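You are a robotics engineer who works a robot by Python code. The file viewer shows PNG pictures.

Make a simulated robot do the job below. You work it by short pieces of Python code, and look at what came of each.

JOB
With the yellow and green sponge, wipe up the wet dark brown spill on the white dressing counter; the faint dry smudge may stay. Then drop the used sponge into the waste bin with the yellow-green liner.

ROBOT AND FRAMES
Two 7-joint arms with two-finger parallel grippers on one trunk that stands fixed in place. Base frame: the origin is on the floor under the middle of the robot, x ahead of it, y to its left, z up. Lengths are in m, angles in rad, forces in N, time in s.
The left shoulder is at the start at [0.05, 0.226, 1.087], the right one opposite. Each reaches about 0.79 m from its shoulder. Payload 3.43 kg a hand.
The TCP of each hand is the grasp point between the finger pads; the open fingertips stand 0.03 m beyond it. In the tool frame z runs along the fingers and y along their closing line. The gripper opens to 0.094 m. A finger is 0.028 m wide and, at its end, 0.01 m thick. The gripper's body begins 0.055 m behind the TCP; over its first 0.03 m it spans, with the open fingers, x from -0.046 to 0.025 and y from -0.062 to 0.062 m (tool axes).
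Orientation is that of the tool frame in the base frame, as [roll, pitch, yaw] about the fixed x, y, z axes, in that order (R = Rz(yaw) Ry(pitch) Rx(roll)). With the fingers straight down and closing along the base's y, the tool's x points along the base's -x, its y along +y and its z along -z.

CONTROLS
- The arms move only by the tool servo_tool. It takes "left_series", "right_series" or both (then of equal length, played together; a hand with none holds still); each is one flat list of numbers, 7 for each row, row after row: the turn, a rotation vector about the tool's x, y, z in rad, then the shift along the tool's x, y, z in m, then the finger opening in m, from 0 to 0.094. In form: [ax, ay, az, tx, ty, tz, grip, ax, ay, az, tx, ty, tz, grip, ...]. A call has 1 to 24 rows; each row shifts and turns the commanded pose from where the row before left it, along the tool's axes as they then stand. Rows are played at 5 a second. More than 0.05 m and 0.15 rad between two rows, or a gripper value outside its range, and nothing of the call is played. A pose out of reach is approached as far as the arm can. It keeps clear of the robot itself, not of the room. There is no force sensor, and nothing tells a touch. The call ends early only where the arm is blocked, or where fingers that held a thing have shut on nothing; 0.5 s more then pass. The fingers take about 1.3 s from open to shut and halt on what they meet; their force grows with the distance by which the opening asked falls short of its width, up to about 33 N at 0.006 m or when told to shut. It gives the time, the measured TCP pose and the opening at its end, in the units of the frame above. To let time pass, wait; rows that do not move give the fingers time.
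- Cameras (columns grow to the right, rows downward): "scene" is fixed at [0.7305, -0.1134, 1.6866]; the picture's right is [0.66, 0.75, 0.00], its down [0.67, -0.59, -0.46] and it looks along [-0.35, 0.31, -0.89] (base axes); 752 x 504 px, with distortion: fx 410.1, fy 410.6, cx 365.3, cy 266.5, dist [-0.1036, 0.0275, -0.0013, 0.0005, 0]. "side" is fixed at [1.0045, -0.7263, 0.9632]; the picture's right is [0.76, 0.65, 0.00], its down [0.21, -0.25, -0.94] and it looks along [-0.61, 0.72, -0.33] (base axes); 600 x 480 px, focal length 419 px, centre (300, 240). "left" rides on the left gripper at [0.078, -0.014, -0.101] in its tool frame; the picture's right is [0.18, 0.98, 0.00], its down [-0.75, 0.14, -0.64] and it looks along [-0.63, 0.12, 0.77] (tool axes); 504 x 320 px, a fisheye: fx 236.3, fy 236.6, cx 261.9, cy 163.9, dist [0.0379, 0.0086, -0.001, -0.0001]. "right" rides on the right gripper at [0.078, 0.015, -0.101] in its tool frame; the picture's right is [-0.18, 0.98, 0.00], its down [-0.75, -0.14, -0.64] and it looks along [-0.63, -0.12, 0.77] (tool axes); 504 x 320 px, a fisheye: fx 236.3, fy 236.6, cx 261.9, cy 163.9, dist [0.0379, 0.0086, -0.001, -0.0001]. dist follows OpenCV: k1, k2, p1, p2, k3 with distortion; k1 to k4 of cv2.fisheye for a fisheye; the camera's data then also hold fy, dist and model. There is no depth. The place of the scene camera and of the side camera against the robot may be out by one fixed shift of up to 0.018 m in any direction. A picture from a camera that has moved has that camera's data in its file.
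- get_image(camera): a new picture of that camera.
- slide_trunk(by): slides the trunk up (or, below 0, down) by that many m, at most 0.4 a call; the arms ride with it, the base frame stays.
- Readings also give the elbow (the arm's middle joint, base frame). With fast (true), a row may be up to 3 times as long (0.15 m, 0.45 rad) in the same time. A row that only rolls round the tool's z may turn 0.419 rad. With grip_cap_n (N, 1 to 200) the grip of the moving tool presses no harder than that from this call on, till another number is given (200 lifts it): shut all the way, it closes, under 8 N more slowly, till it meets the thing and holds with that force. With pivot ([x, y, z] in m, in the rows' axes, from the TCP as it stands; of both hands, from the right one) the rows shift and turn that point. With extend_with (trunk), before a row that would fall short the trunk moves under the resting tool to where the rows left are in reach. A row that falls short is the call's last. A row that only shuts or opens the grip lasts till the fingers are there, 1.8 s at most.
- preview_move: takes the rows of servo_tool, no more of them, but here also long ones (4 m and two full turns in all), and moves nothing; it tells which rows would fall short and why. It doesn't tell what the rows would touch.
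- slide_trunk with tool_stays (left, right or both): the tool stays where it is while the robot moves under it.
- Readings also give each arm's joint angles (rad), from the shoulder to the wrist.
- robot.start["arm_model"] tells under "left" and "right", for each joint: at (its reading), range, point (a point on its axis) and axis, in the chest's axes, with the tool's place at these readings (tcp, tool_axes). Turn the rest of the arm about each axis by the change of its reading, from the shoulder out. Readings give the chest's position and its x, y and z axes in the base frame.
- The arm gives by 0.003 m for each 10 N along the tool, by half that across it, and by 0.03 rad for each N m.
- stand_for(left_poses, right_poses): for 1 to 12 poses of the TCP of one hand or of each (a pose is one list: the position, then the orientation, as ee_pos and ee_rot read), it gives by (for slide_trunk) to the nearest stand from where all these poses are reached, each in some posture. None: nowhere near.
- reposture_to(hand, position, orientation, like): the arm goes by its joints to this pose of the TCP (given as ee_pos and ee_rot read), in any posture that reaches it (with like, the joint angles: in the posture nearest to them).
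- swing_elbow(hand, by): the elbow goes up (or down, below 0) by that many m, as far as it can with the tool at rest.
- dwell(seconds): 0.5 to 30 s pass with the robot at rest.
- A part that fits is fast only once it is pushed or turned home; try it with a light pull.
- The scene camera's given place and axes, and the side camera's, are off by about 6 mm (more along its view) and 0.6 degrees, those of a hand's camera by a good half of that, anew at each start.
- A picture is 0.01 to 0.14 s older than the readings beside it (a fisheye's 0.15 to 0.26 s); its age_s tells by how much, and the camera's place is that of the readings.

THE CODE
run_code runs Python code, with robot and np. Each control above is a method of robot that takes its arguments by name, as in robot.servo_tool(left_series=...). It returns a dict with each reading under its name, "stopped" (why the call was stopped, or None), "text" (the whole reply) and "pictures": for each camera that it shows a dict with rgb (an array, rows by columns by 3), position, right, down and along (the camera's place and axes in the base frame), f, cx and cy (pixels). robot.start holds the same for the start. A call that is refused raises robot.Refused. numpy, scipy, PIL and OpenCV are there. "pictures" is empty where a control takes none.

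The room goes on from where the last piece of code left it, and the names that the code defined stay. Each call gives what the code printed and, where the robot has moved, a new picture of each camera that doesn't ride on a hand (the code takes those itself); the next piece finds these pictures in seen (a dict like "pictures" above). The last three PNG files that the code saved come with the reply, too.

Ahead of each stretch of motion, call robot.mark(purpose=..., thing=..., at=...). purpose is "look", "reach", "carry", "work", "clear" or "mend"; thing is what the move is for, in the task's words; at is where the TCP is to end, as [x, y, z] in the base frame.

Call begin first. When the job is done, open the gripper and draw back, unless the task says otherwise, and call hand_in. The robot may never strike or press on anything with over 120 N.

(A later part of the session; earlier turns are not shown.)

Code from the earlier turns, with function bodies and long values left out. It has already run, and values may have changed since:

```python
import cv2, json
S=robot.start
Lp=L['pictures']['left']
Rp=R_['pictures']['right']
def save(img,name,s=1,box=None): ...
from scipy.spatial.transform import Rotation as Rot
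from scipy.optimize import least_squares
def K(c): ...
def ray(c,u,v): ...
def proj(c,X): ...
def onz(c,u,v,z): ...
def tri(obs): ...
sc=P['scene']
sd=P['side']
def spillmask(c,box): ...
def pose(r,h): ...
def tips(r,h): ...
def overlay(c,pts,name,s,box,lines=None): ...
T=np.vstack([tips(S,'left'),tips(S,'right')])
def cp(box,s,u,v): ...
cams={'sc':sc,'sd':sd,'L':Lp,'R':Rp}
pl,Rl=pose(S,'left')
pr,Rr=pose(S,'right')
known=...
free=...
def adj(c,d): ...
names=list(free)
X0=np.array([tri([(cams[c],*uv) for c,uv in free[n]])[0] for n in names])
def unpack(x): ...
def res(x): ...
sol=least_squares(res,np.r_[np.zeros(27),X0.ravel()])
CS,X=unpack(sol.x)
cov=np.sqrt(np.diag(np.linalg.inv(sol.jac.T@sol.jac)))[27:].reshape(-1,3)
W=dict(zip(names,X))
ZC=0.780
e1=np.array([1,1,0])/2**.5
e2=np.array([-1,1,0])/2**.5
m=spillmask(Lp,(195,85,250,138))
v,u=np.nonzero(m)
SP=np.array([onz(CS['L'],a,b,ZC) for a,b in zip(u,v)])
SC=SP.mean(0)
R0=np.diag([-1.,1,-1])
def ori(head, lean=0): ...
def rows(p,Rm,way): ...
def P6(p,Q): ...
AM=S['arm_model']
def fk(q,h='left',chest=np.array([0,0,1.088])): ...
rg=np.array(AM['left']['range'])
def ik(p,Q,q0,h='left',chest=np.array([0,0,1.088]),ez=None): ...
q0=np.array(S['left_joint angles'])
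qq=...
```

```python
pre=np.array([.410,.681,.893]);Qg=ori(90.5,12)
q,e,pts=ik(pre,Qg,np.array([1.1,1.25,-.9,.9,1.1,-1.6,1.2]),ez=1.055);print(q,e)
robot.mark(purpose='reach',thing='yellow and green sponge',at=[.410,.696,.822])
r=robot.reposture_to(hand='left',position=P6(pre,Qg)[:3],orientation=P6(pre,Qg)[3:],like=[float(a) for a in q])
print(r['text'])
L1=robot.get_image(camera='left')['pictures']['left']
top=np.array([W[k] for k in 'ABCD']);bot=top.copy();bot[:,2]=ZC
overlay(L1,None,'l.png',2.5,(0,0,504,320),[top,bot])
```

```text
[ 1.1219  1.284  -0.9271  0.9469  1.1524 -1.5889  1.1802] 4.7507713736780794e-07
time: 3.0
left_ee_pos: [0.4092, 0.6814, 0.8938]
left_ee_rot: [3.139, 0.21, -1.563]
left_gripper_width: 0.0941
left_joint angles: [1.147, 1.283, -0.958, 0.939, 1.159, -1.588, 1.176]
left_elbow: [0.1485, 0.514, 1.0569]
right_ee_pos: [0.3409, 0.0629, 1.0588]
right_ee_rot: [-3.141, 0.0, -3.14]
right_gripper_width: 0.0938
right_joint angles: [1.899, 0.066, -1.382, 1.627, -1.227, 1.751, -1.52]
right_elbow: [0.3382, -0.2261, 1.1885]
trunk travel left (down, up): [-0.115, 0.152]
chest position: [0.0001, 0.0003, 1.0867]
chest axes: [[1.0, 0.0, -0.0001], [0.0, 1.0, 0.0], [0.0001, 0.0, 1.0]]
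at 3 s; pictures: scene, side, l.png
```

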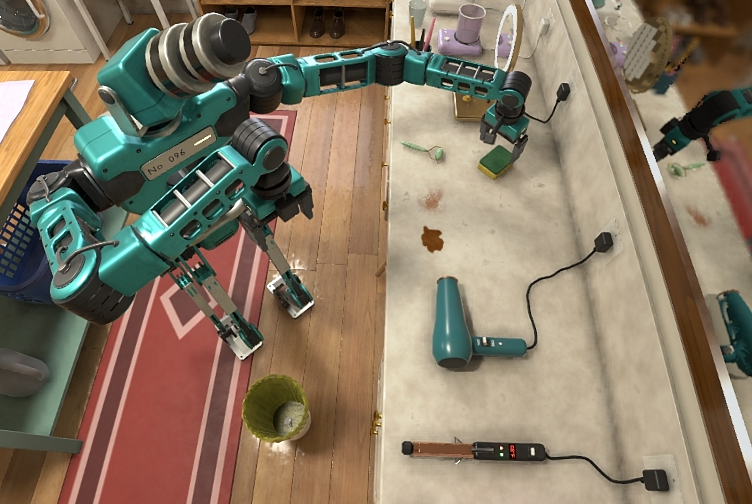

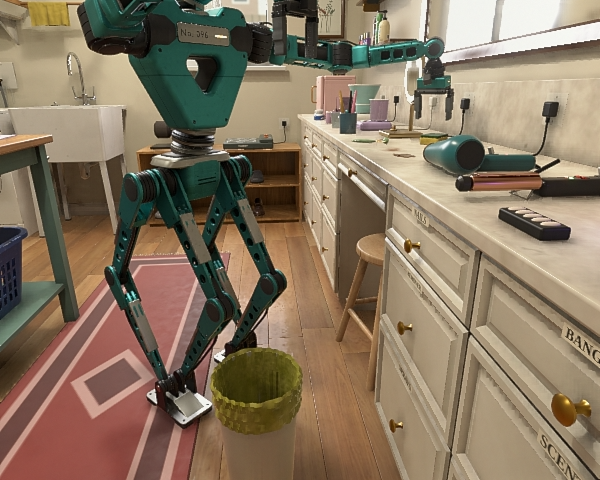

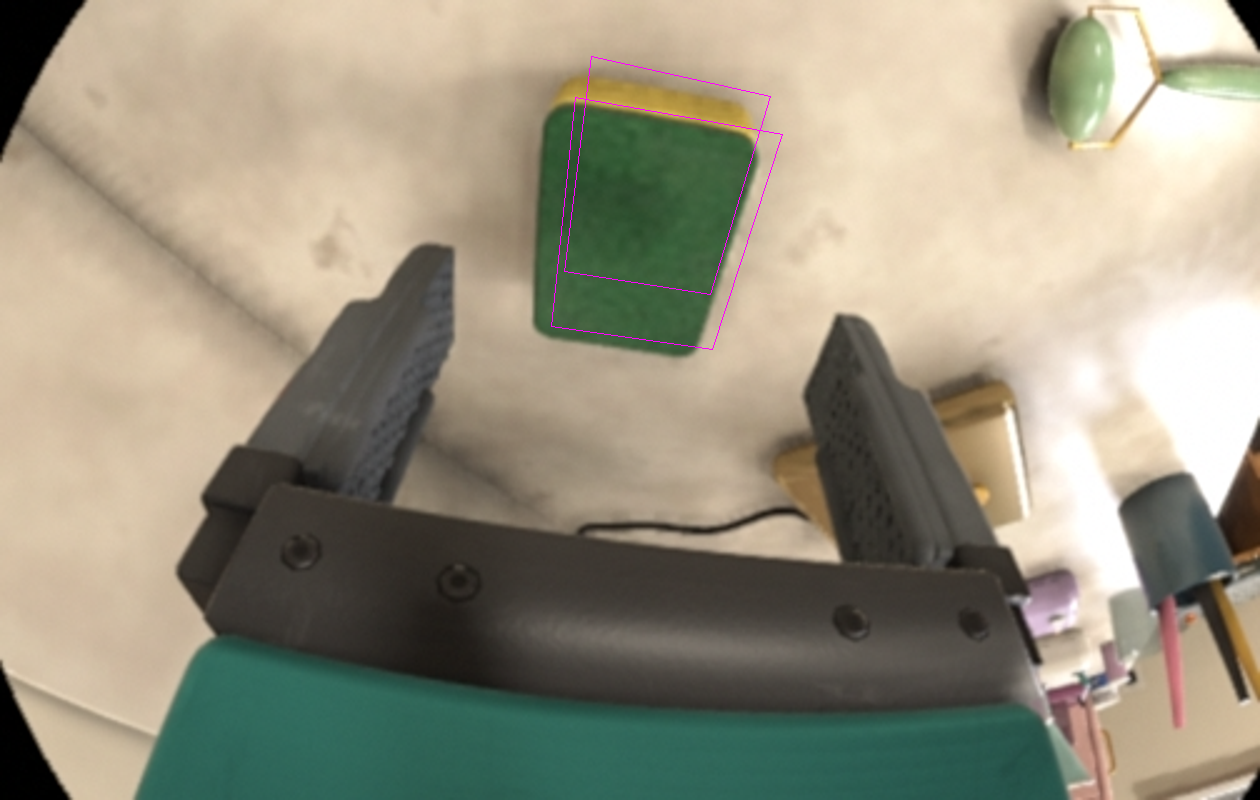

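```python
dL=sol.x[12:18];dt=Rl.T@dL[:3];dr=Rl.T@dL[3:]
def fixL(c,r):
    p,Q=pose(r,'left');return adj(c,np.r_[Q@dt,Q@dr])
L1c=fixL(L1,r)
px={'A':(765,131),'B':(694,360),'C':(531,335),'D':(546,98)}
for k,uv in px.items():
    uv=cp((0,0),2.5,*uv)
    o=[(CS[c],*w) for c,w in free[k]]
    print(k,onz(L1c,*uv,.812),onz(L1,*uv,.812),tri(o+[(L1c,*uv)]),tri([o[1],(L1c,*uv)]))
print(tri([(CS['L'],*free['jade'][1][1]),(L1c,*cp((0,0),2.5,1082,78))]))
overlay(L1c,None,'l.png',6,(170,10,350,170),[top,bot])
```

```text
A [0.3831 0.654  0.812 ] [0.3854 0.6539 0.812 ] (array([0.3811, 0.654 , 0.8117]), [0.0002, 0.0021, 0.0013, 0.0019]) (array([0.3812, 0.6572, 0.8055]), [0.0005, 0.0005])
B [0.3804 0.753  0.812 ] [0.383  0.7551 0.812 ] (array([0.3786, 0.7491, 0.8124]), [0.0021, 0.0016, 0.0033]) (array([0.3797, 0.7551, 0.8074]), [0.0018, 0.0018])
C [0.4452 0.7532 0.812 ] [0.4493 0.755  0.812 ] (array([0.4417, 0.7478, 0.8139]), [0.001, 0.0004, 0.0032, 0.0038]) (array([0.446 , 0.7572, 0.8066]), [0.0011, 0.0011])
D [0.4458 0.6566 0.812 ] [0.4496 0.6562 0.812 ] (array([0.4423, 0.6536, 0.816 ]), [0.0021, 0.0012, 0.003]) (array([0.4457, 0.6588, 0.8086]), [0.001, 0.001])
(array([0.2801, 0.6075, 0.7891]), [0.0003, 0.0003])
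at 3 s; pictures: l.png
```

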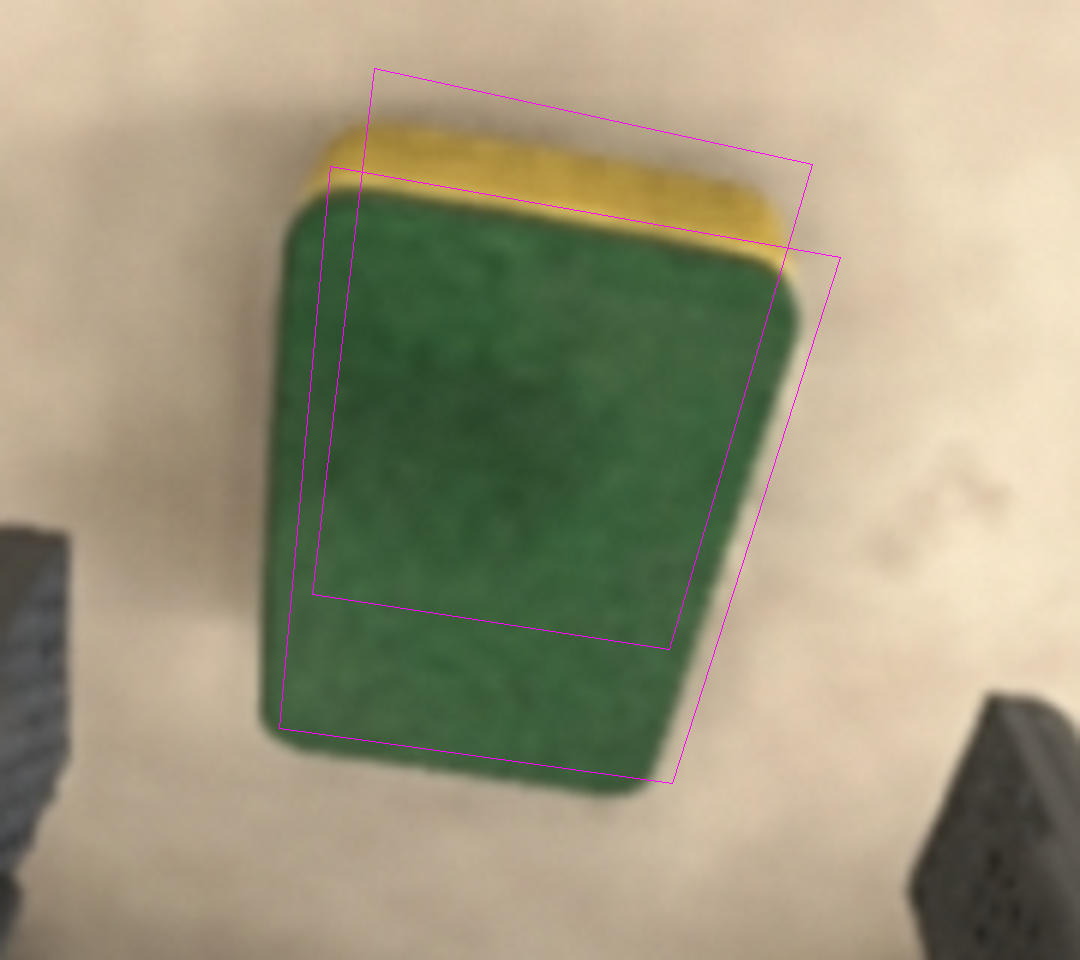

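```python
p1,R1=pose(r,'left')
b=(170,10)
for k,uv in {'A':(818,268),'B':(643,803),'C':(258,745),'D':(288,178),'Ab':(788,190),'Db':(335,112)}.items(): free[k].append(('L1',cp(b,6,*uv)))
free['jade'].append(('L1',cp((0,0),2.5,1082,78)))
free['m1']=[('L1',cp((0,0),2.5,330,250)),('L',cp((0,0),2,785,361)),('sc',cp((380,90),4,642,381))]
names=list(free)
def unpack(x):
    sh=x[24:27];cs={}
    for i,k in enumerate(cams):
        d=x[6*i:6*i+6].copy()
        if i<2:d[:3]+=sh
        cs[k]=adj(cams[k],d)
    cs['L1']=adj(L1,np.r_[R1@Rl.T@x[12:15],R1@Rl.T@x[15:18]])
    return cs,x[27:].reshape(-1,3)
sol=least_squares(res,np.r_[sol.x,[.53,.75,.78]],loss='soft_l1')
CS,X=unpack(sol.x);print(sol.cost,sol.x[:24].reshape(4,6),sol.x[24:27])
W=dict(zip(names,X))
for n in names:print(n,W[n])
dL=sol.x[12:18];dt=Rl.T@dL[:3];dr=Rl.T@dL[3:]
print(np.mean([W[k] for k in 'ABCD'],0))
for a,b in['AB','BC','CD','DA']:d=W[b]-W[a];print(a,b,np.linalg.norm(d),np.degrees(np.arctan2(d[1],d[0])))
```

```text
25.014692630143976 [[ 0.0006  0.002  -0.0034  0.0064 -0.0066 -0.0171]
 [ 0.0008 -0.001   0.0012 -0.0062  0.0047 -0.0033]
 [ 0.0009  0.0039 -0.0043  0.003  -0.0007  0.0016]
 [ 0.0013  0.0046 -0.0028  0.0034  0.0004 -0.    ]] [ 0.0101  0.0047 -0.0127]
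spill [0.4592 0.3899 0.7783]
smudge [0.3794 0.4728 0.7817]
jade [0.2805 0.6076 0.7921]
A [0.3807 0.6565 0.8104]
B [0.3794 0.7532 0.8109]
C [0.443  0.7509 0.8136]
D [0.4441 0.6557 0.8148]
Ab [0.3809 0.6586 0.7808]
Db [0.4439 0.6592 0.782 ]
bin [ 0.4157 -0.175   0.3368]
plug [0.7646 0.6136 0.9031]
m1 [0.5414 0.749  0.7806]
[0.4118 0.7041 0.8124]
A B 0.0968026540316074 90.73443958894428
B C 0.06369557191103514 -2.1361760227920064
C D 0.09521169121357506 -89.38232092883995
D A 0.06353339917615175 179.29704838021772
at 3 s; pictures: none, as the robot has not moved
```

```python
G=np.array([.4125,.700,.8215])
way=[(pre+(G-pre)*s,Qg,g) for s,g in [(.25,.094),(.6,.094),(.87,.09),(1,.084)]]+[(G,Qg,0.0)]
rw=rows(pre,Qg,way)
print(robot.preview_move(left_series=rw)['text'])
robot.mark(purpose='reach',thing='yellow and green sponge',at=[float(a) for a in G])
r=robot.servo_tool(left_series=rw,grip_cap_n=22);print(r['text'])
rG=r
L2=fixL(robot.get_image(camera='left')['pictures']['left'],r)
top=np.array([W[k] for k in 'ABCD']);bot=top.copy();bot[:,2]=ZC
overlay(L2,None,'l.png',2.5,(0,0,504,320),[top,bot])
save(robot.get_image(camera='side')['pictures']['side']['rgb'],'d.png',8,(380,90,500,170))
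save(robot.get_image(camera='scene')['pictures']['scene']['rgb'],'s.png',8,(440,100,560,200))
```

```text
every row is in reach
time: 7.0
left_ee_pos: [0.411, 0.7001, 0.8226]
left_ee_rot: [3.137, 0.211, -1.561]
left_gripper_width: 0.0306
left_joint angles: [1.037, 1.194, -0.962, 0.744, 1.175, -1.41, 1.101]
left_elbow: [0.1652, 0.5017, 1.0313]
right_ee_pos: [0.3406, 0.0626, 1.0588]
right_ee_rot: [3.141, 0.0, -3.14]
right_gripper_width: 0.0938
right_joint angles: [1.899, 0.066, -1.382, 1.627, -1.227, 1.751, -1.52]
right_elbow: [0.3382, -0.2261, 1.1885]
left joints allow a turn about the tool's z of: [4.014, -1.92]
trunk travel left (down, up): [-0.115, 0.152]
chest position: [-0.0002, -0.0001, 1.0868]
chest axes: [[1.0, 0.0, 0.0002], [0.0, 1.0, 0.0005], [-0.0002, -0.0005, 1.0]]
at 7 s; pictures: scene, side, l.png, d.png, s.png
```

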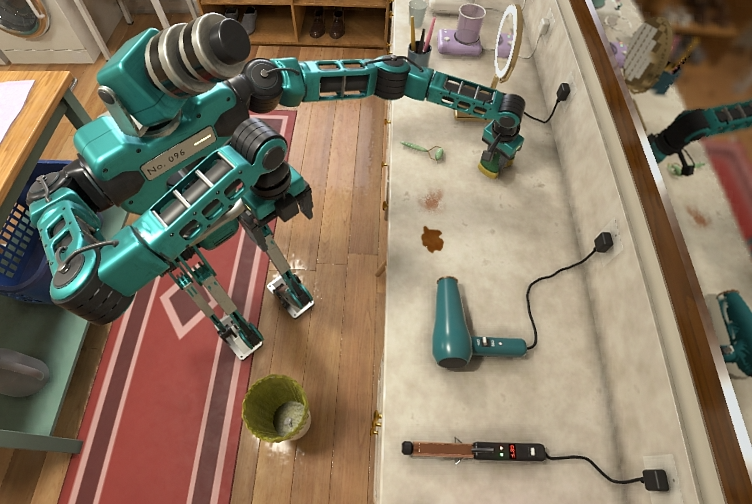

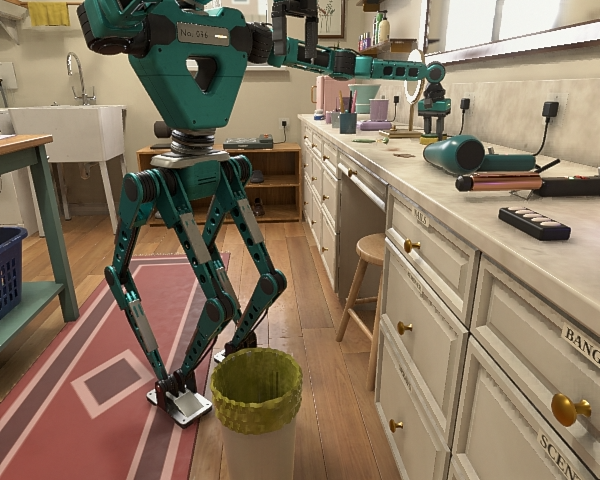

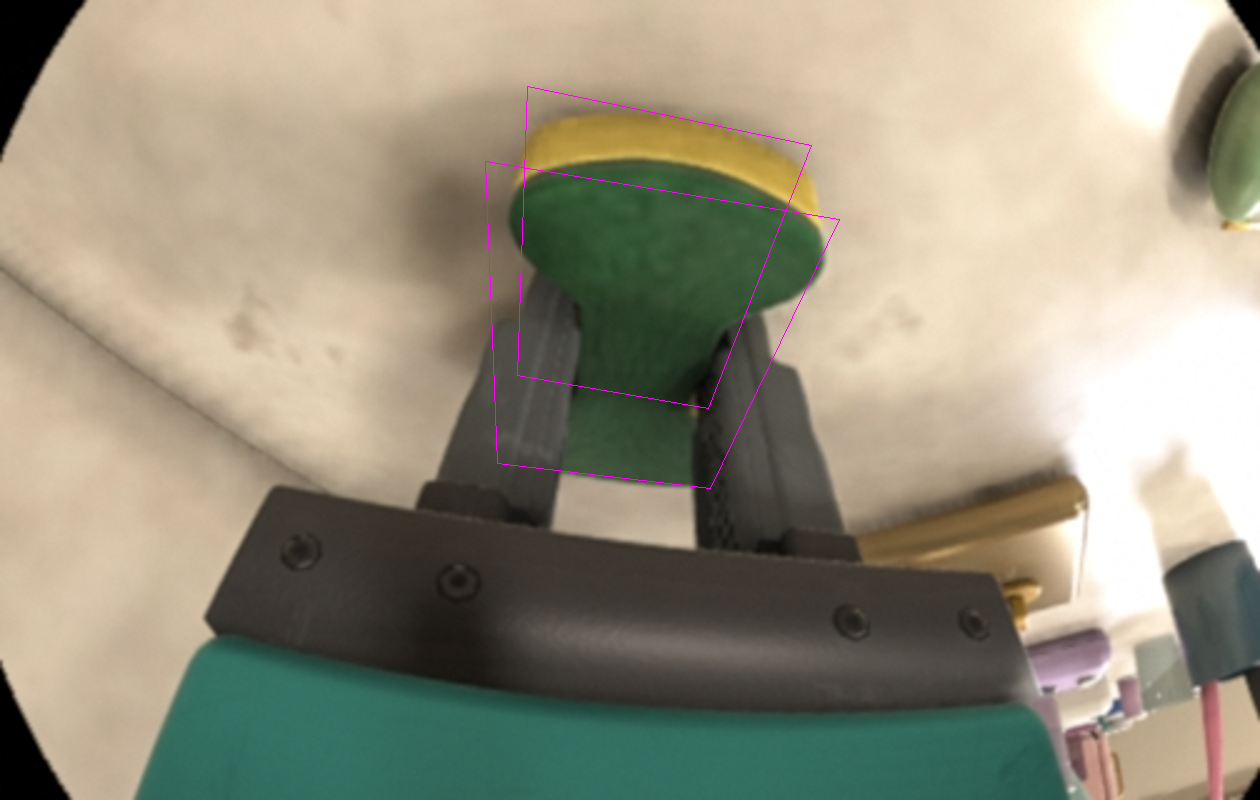

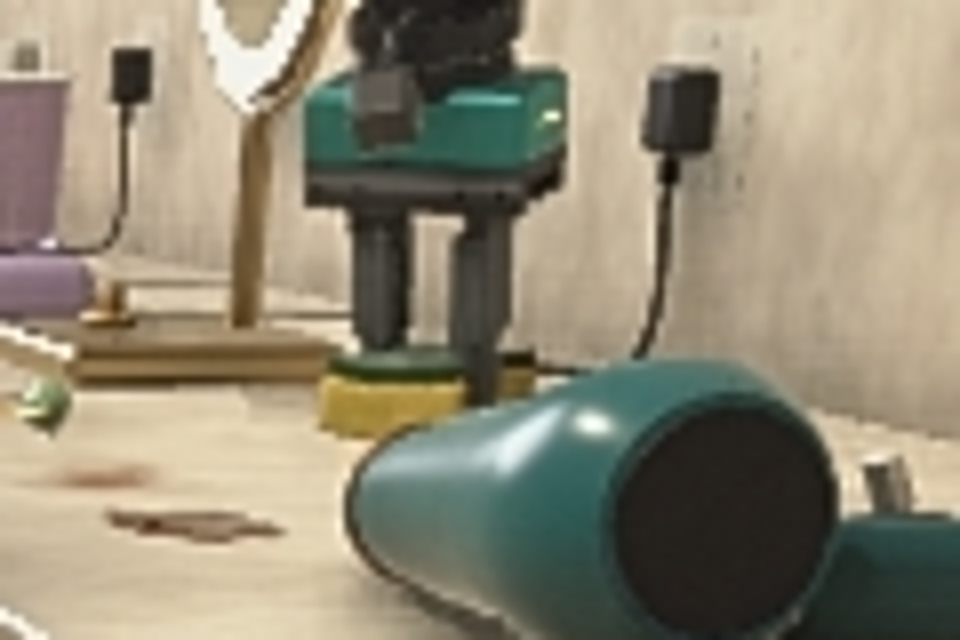

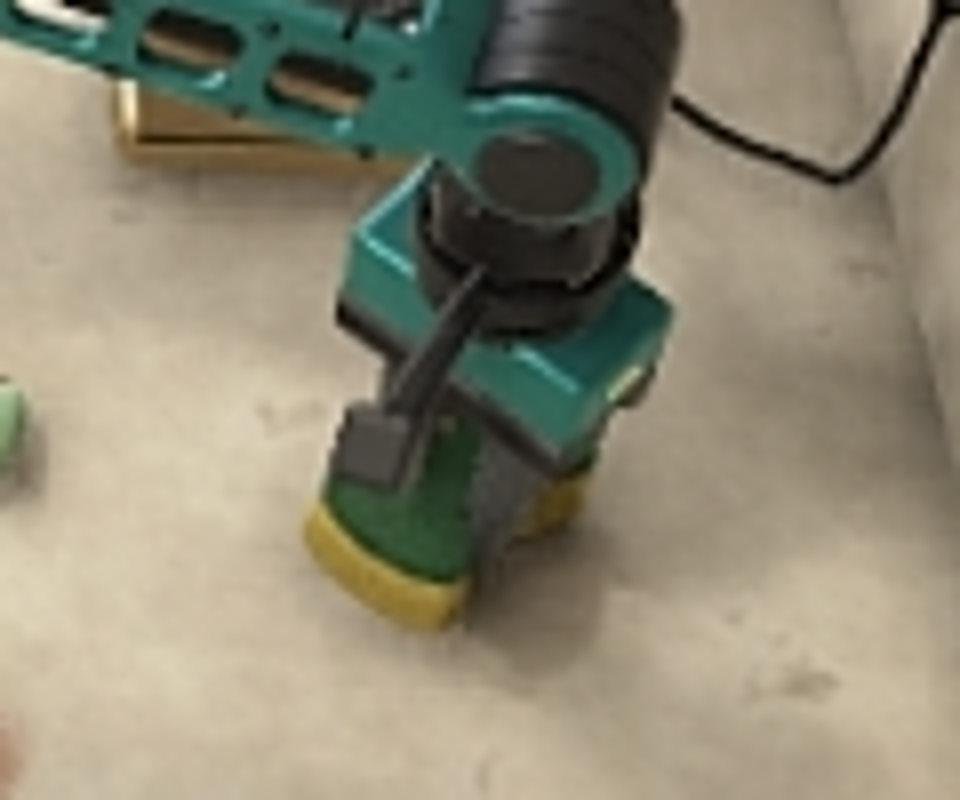

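```python
from scipy.interpolate import PchipInterpolator
SC=np.array([.459,.3895,0])
st=SC+.047*e2
GR=.045
def sm(t):return t*t*(3-2*t)
n=13;way=[]
zf=PchipInterpolator([0,.12,.35,.65,1],[G[2],.84,.868,.865,.832])
for i in range(1,n+1):
    t=i/n;s=sm(np.clip((t-.06)/.94,0,1))
    p=G+(st-G)*s;p[2]=zf(t)
    way.append((p,ori(90.5+(45-90.5)*s,12),min(GR,.031+.005*i)))
rw=rows(G,Qg,way)
pv=robot.preview_move(left_series=rw)['text'];print(pv)
assert 'every row' in pv
robot.mark(purpose='carry',thing='yellow and green sponge',at=[float(a) for a in way[-1][0]])
r=robot.servo_tool(left_series=rw);print(r['text']);cur=way[-1][:2];print(cur[0],P6(*cur))
def look(r):
    global Lc,Sc,Dc
    Lc=fixL(robot.get_image(camera='left')['pictures']['left'],r);save(Lc['rgb'],'l.png',2.5)
    Dc=robot.get_image(camera='side')['pictures']['side'];save(Dc['rgb'],'d.png',9,(350,100,460,180))
    Sc=robot.get_image(camera='scene')['pictures']['scene'];save(Sc['rgb'],'s.png',7,(370,170,500,300))
look(r)
```

```text
every row is in reach
time: 10.0
left_ee_pos: [0.425, 0.4216, 0.8316]
left_ee_rot: [-3.137, 0.205, -2.359]
left_gripper_width: 0.0465
left_joint angles: [0.916, 1.319, -1.04, 1.845, 1.197, -1.447, 1.292]
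left_elbow: [0.1305, 0.5169, 1.0349]
right_ee_pos: [0.3408, 0.0629, 1.0588]
right_ee_rot: [-3.141, 0.0, -3.14]
right_gripper_width: 0.0938
right_joint angles: [1.899, 0.066, -1.382, 1.628, -1.227, 1.751, -1.518]
right_elbow: [0.3398, -0.226, 1.1893]
left joints allow a turn about the tool's z of: [4.189, -1.745]
trunk travel left (down, up): [-0.115, 0.152]
chest position: [0.0, 0.0003, 1.0872]
chest axes: [[1.0, 0.0, 0.0], [0.0, 1.0, 0.0], [0.0, 0.0, 1.0]]
[0.4258 0.4227 0.832 ] [0.42576598128423226, 0.42273401871576777, 0.8319999999999999, -3.141592653589793, 0.20943951023931984, -2.356194490192345]
at 10 s; pictures: scene, side, l.png, d.png, s.png
```

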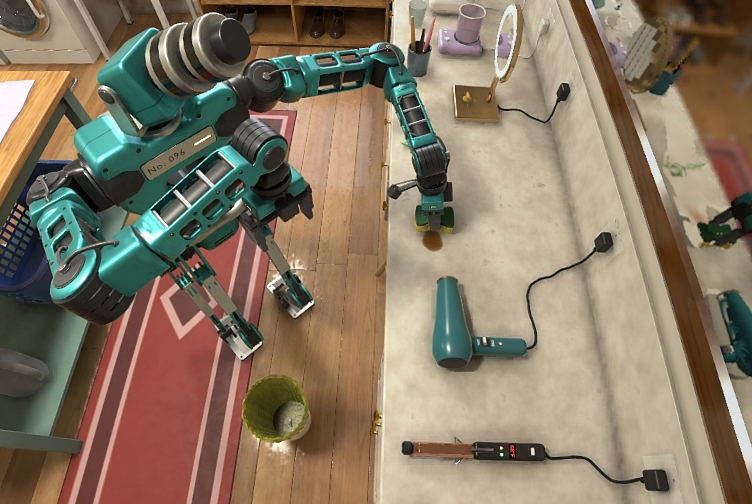

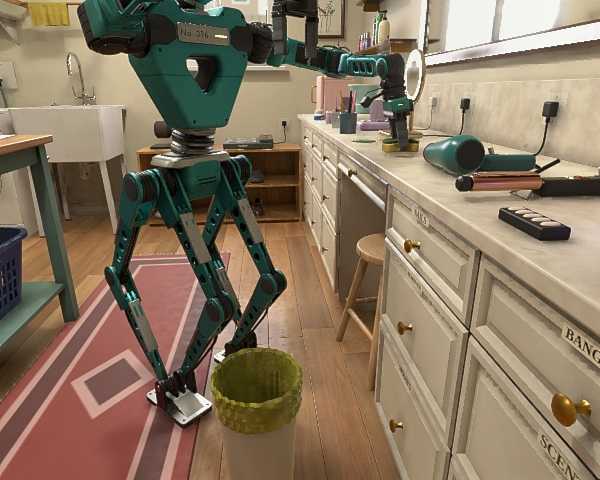

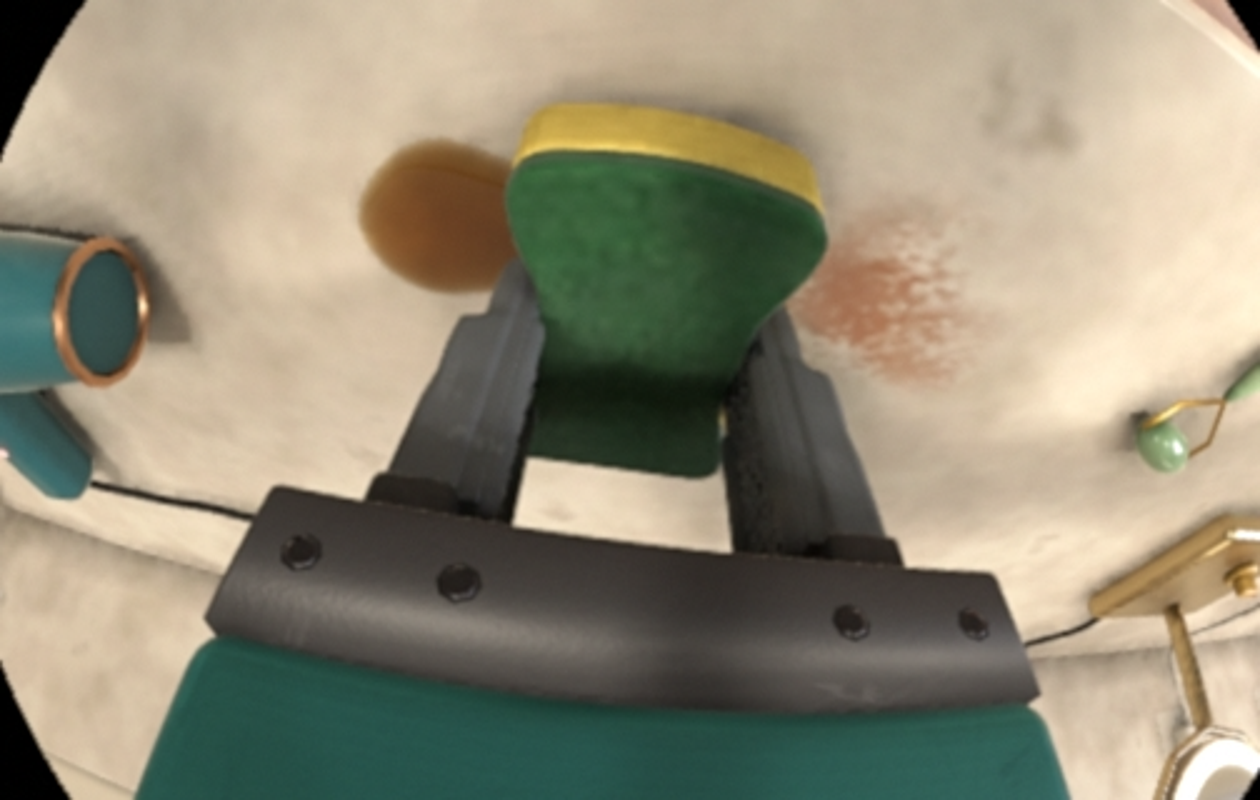

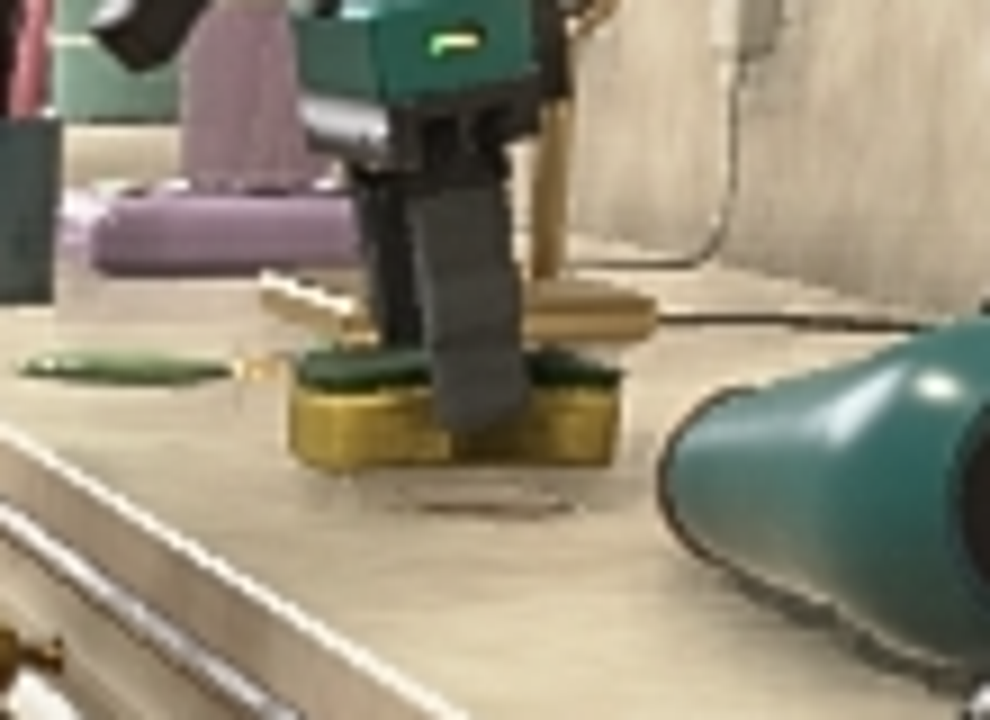

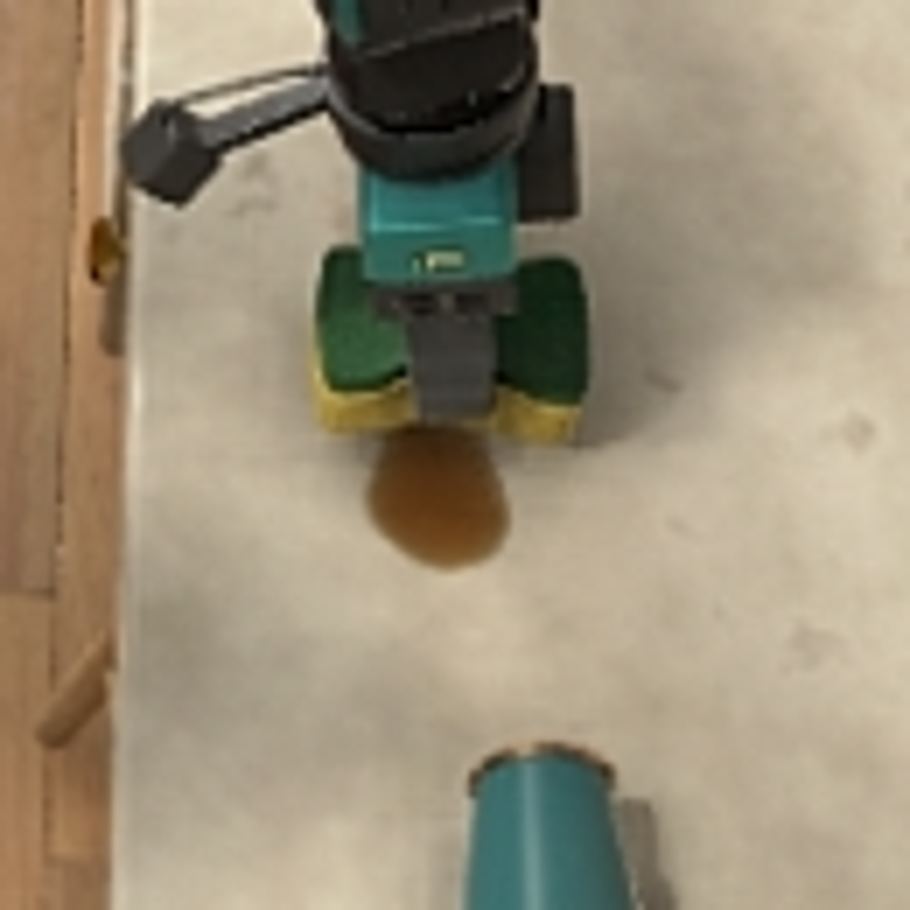

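```python
ZW=.818;Qw=ori(45,12)
def wp(a,b,z):p=SC+a*e1+b*e2;p[2]=z;return (p,Qw,GR)
way=[wp(-.002,.048,.824),wp(-.003,.047,ZW)]
n=11
for i in range(1,2*n+1):
    way.append(wp(-.003,.004+.043*np.cos(np.pi*i/n),ZW))
robot.mark(purpose='work',thing='wet dark brown spill',at=[float(a) for a in way[-1][0]])
r=robot.servo_tool(left_series=rows(*cur,way));print(r['text']);cur=way[-1][:2];print(cur[0])
look(r)
```

```text
time: 15.2
left_ee_pos: [0.425, 0.4191, 0.8185]
left_ee_rot: [-3.134, 0.214, -2.357]
left_gripper_width: 0.0461
left_joint angles: [0.867, 1.311, -1.023, 1.85, 1.168, -1.419, 1.309]
left_elbow: [0.1285, 0.5156, 1.0368]
right_ee_pos: [0.3407, 0.0626, 1.0588]
right_ee_rot: [3.141, 0.0, -3.14]
right_gripper_width: 0.0938
right_joint angles: [1.897, 0.066, -1.382, 1.628, -1.227, 1.751, -1.518]
right_elbow: [0.3398, -0.226, 1.1893]
left joints allow a turn about the tool's z of: [4.363, -1.745]
trunk travel left (down, up): [-0.115, 0.152]
chest position: [-0.0001, 0.0, 1.0872]
chest axes: [[1.0, 0.0, 0.0001], [0.0, 1.0, 0.0004], [-0.0001, -0.0004, 1.0]]
[0.4236 0.4206 0.818 ]
at 15 s; pictures: scene, side, l.png, d.png, s.png
```

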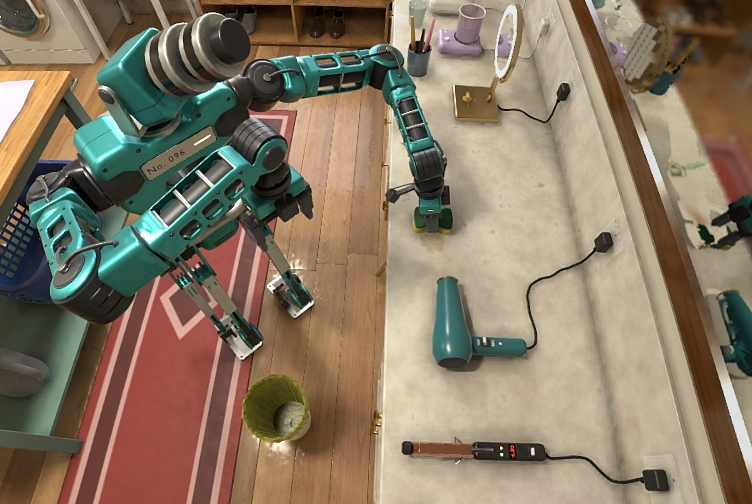

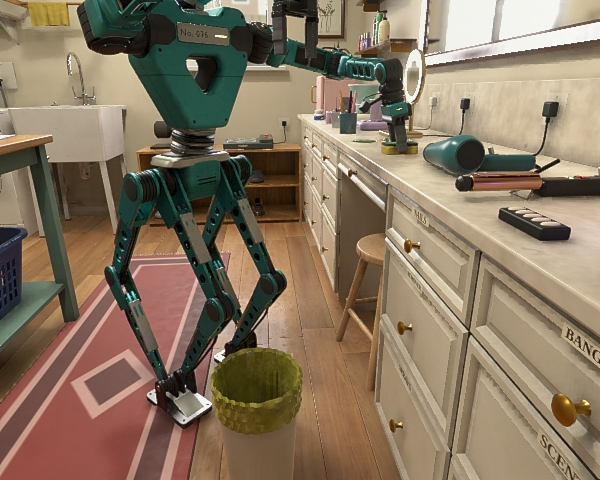

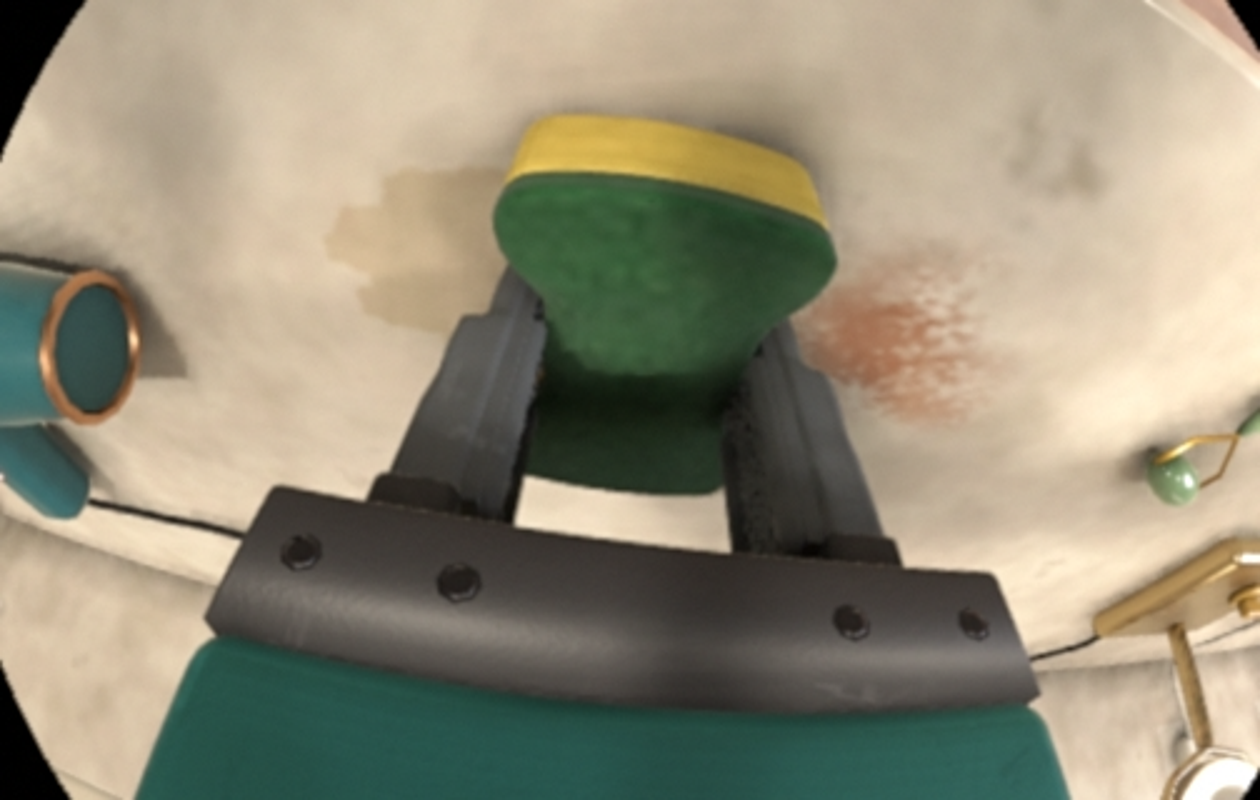

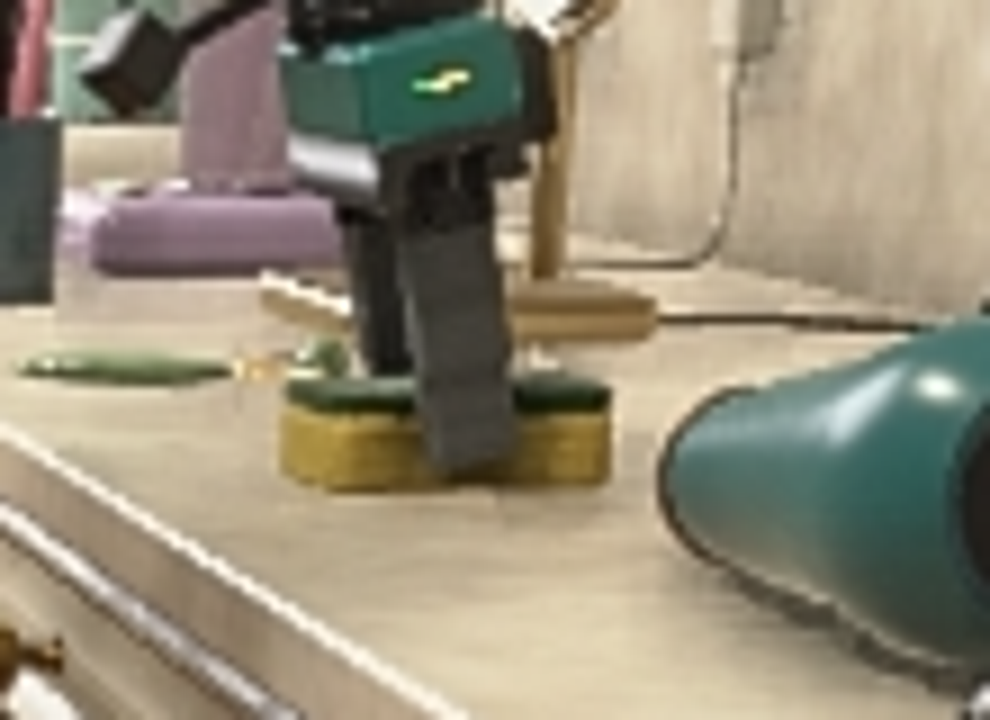

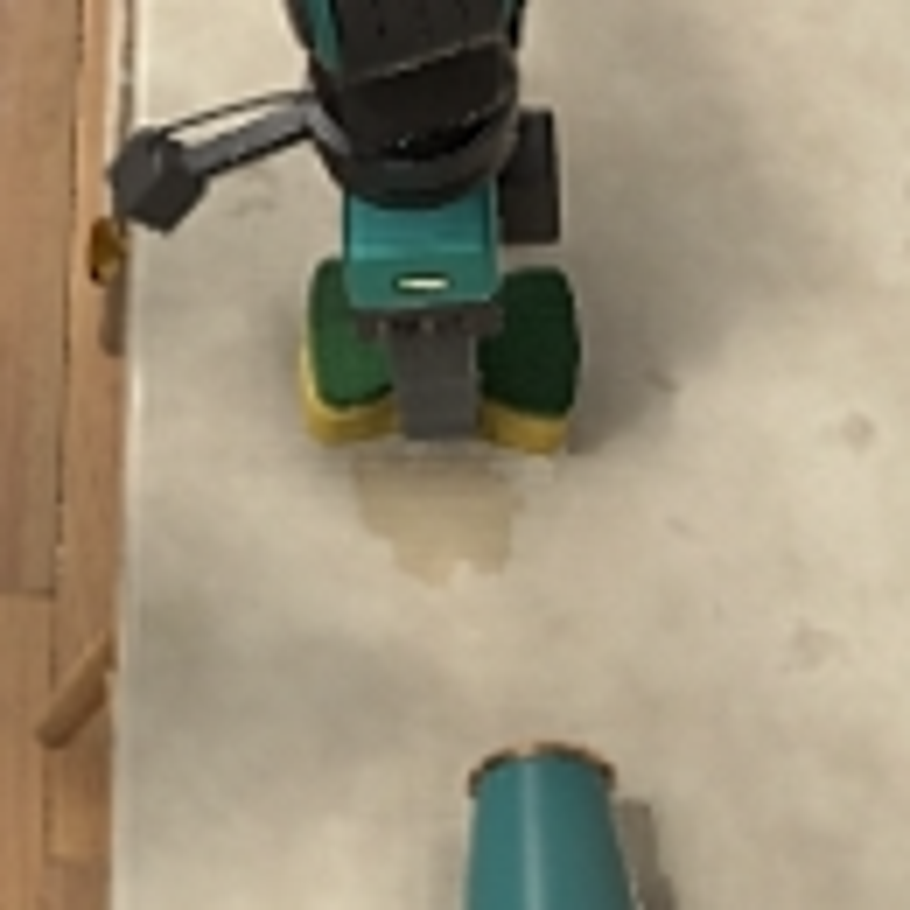

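```python
for uv in [(325,245),(385,175),(490,168),(440,332),(360,295)]:
    p=onz(Lc,*cp((0,0),2.5,*uv),ZC)-SC;print(round(p@e1,4),round(p@e2,4))
Lprev=Lc
ZW=.8168
n=11;way=[]
for i in range(1,2*n+1):
    way.append(wp(-.003,.0005+.0465*np.cos(np.pi*i/n),ZW))
robot.mark(purpose='work',thing='wet dark brown spill',at=[float(a) for a in way[-1][0]])
r=robot.servo_tool(left_series=rows(*cur,way));print(r['text']);cur=way[-1][:2];print(cur[0])
look(r)
```

```text
-0.0016 -0.0398
-0.0253 -0.0188
-0.0301 0.0073
0.0265 -0.0087
0.0156 -0.0323
time: 19.9
left_ee_pos: [0.4253, 0.4191, 0.8183]
left_ee_rot: [-3.134, 0.214, -2.357]
left_gripper_width: 0.0461
left_joint angles: [0.867, 1.309, -1.026, 1.848, 1.166, -1.415, 1.309]
left_elbow: [0.1296, 0.5178, 1.0342]
right_ee_pos: [0.3407, 0.0626, 1.0588]
right_ee_rot: [3.141, 0.0, -3.14]
right_gripper_width: 0.0938
right_joint angles: [1.895, 0.068, -1.384, 1.63, -1.229, 1.749, -1.518]
right_elbow: [0.3398, -0.226, 1.1893]
left joints allow a turn about the tool's z of: [4.363, -1.745]
trunk travel left (down, up): [-0.115, 0.152]
chest position: [-0.0005, -0.001, 1.0882]
chest axes: [[1.0, 0.0, 0.0002], [0.0, 1.0, 0.0004], [-0.0002, -0.0004, 1.0]]
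[0.4236 0.4206 0.8168]
at 20 s; pictures: scene, side, l.png, d.png, s.png
```

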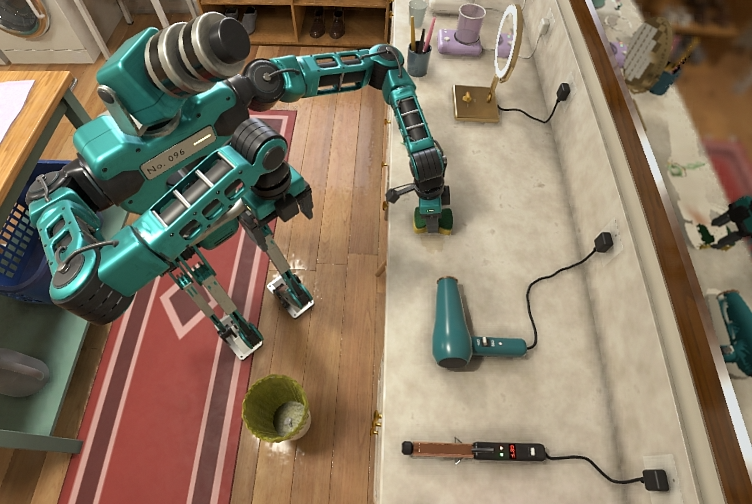

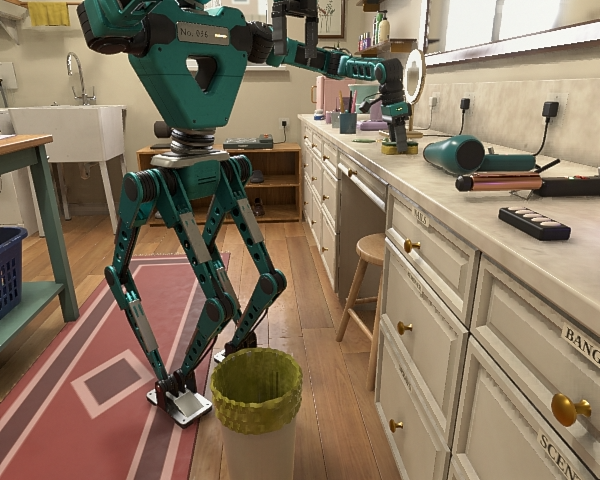

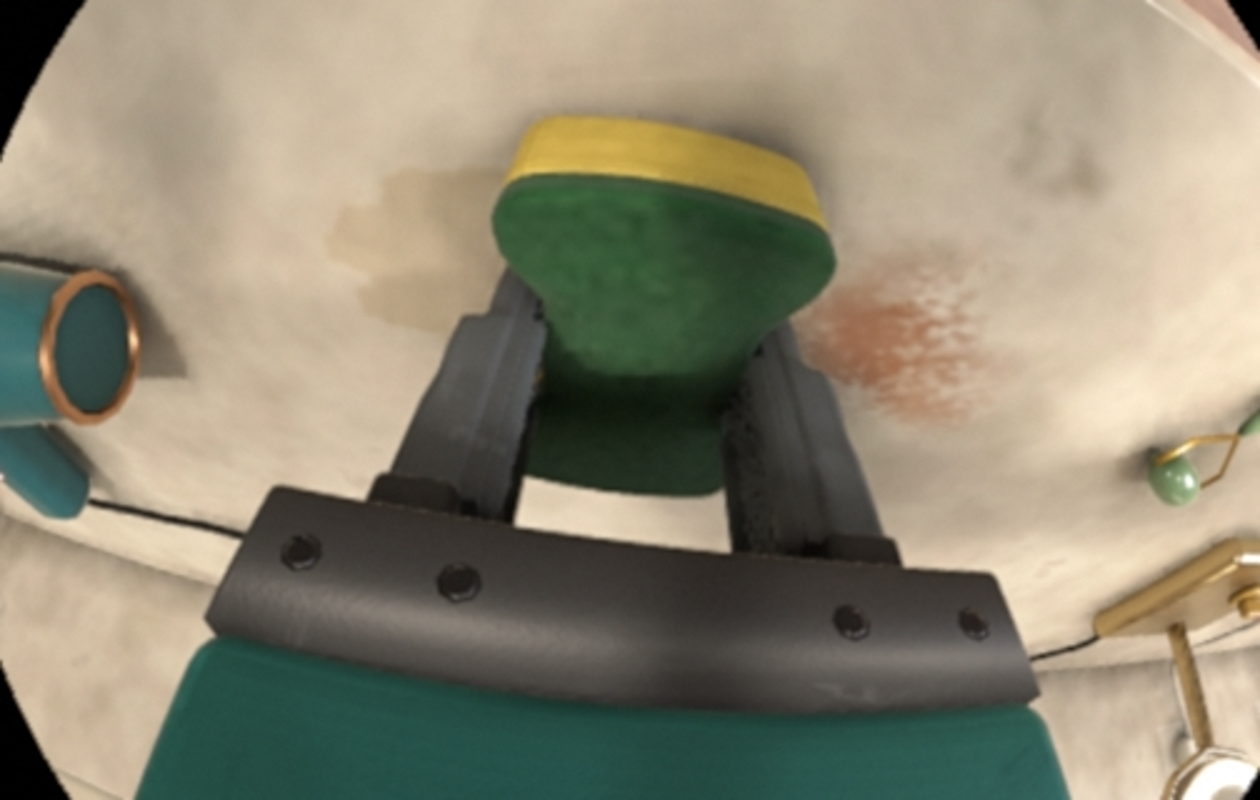

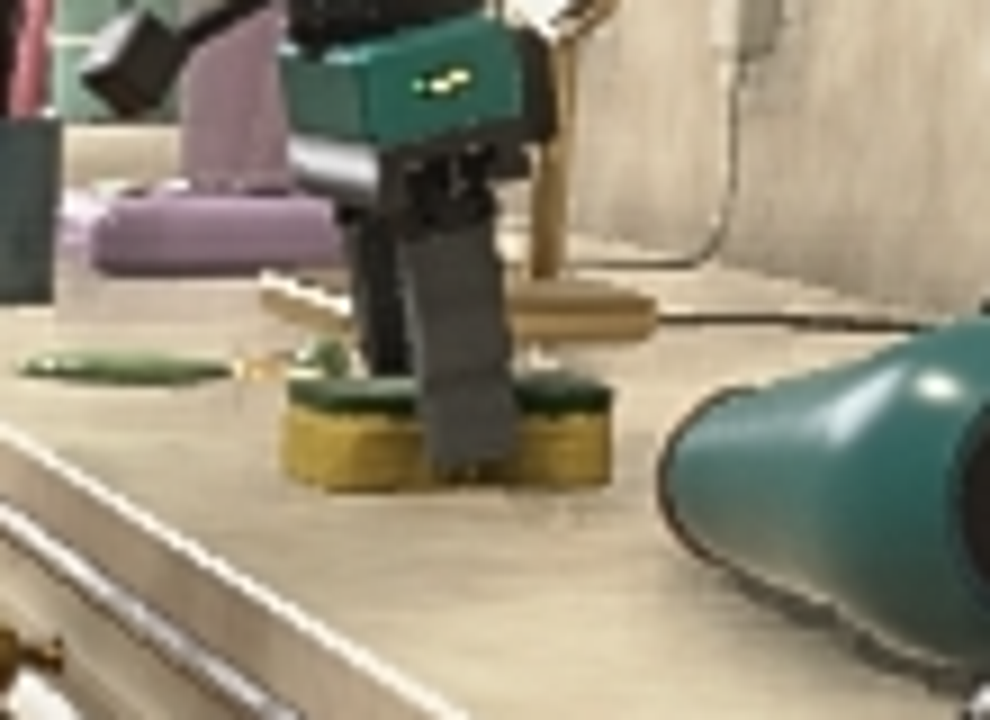

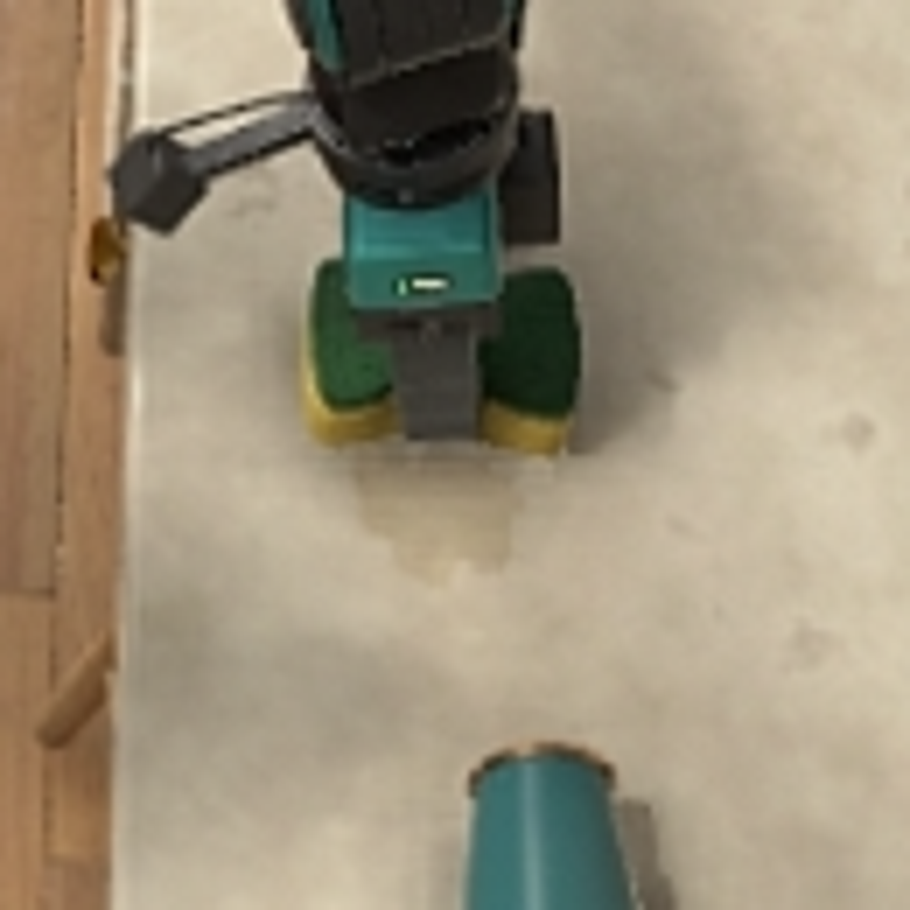

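```python
def rect(c,half=.11,n=440):
    a=np.linspace(-half,half,n);A,B=np.meshgrid(a,-a)
    Xw=SC+A.reshape(-1,1)*e1+B.reshape(-1,1)*e2;Xw[:,2]=ZC
    uv=proj(c,Xw).reshape(n,n,2).astype(np.float32)
    return cv2.remap(c['rgb'],uv[...,0],uv[...,1],cv2.INTER_LINEAR)
def chroma(im):
    f=cv2.GaussianBlur(im.astype(np.float32),(0,0),2)+1;return np.log(f[...,0]/f[...,2])
def panel(cs,name):
    ims=[rect(c) for c in cs];ch=[chroma(i) for i in ims]
    ch=[c-np.median(c[330:370,100:340]) for c in ch]
    for c in ch:print(np.round(c[235:255,140:300:12].mean(0),3))
    save(np.vstack([np.hstack(ims),np.hstack([np.repeat(np.clip(230-c*1000,0,255)[...,None],3,2) for c in ch])]),name)
panel([Lprev,Lc],'p.png');Lprev2=Lc
```

```text
[-0.009  0.004  0.044  0.114  0.111  0.104  0.098  0.102  0.115  0.116
  0.116  0.081  0.009 -0.008]
[-0.009  0.002  0.034  0.089  0.088  0.076  0.072  0.076  0.087  0.092
  0.09   0.068  0.006 -0.012]
at 20 s; pictures: p.png
```

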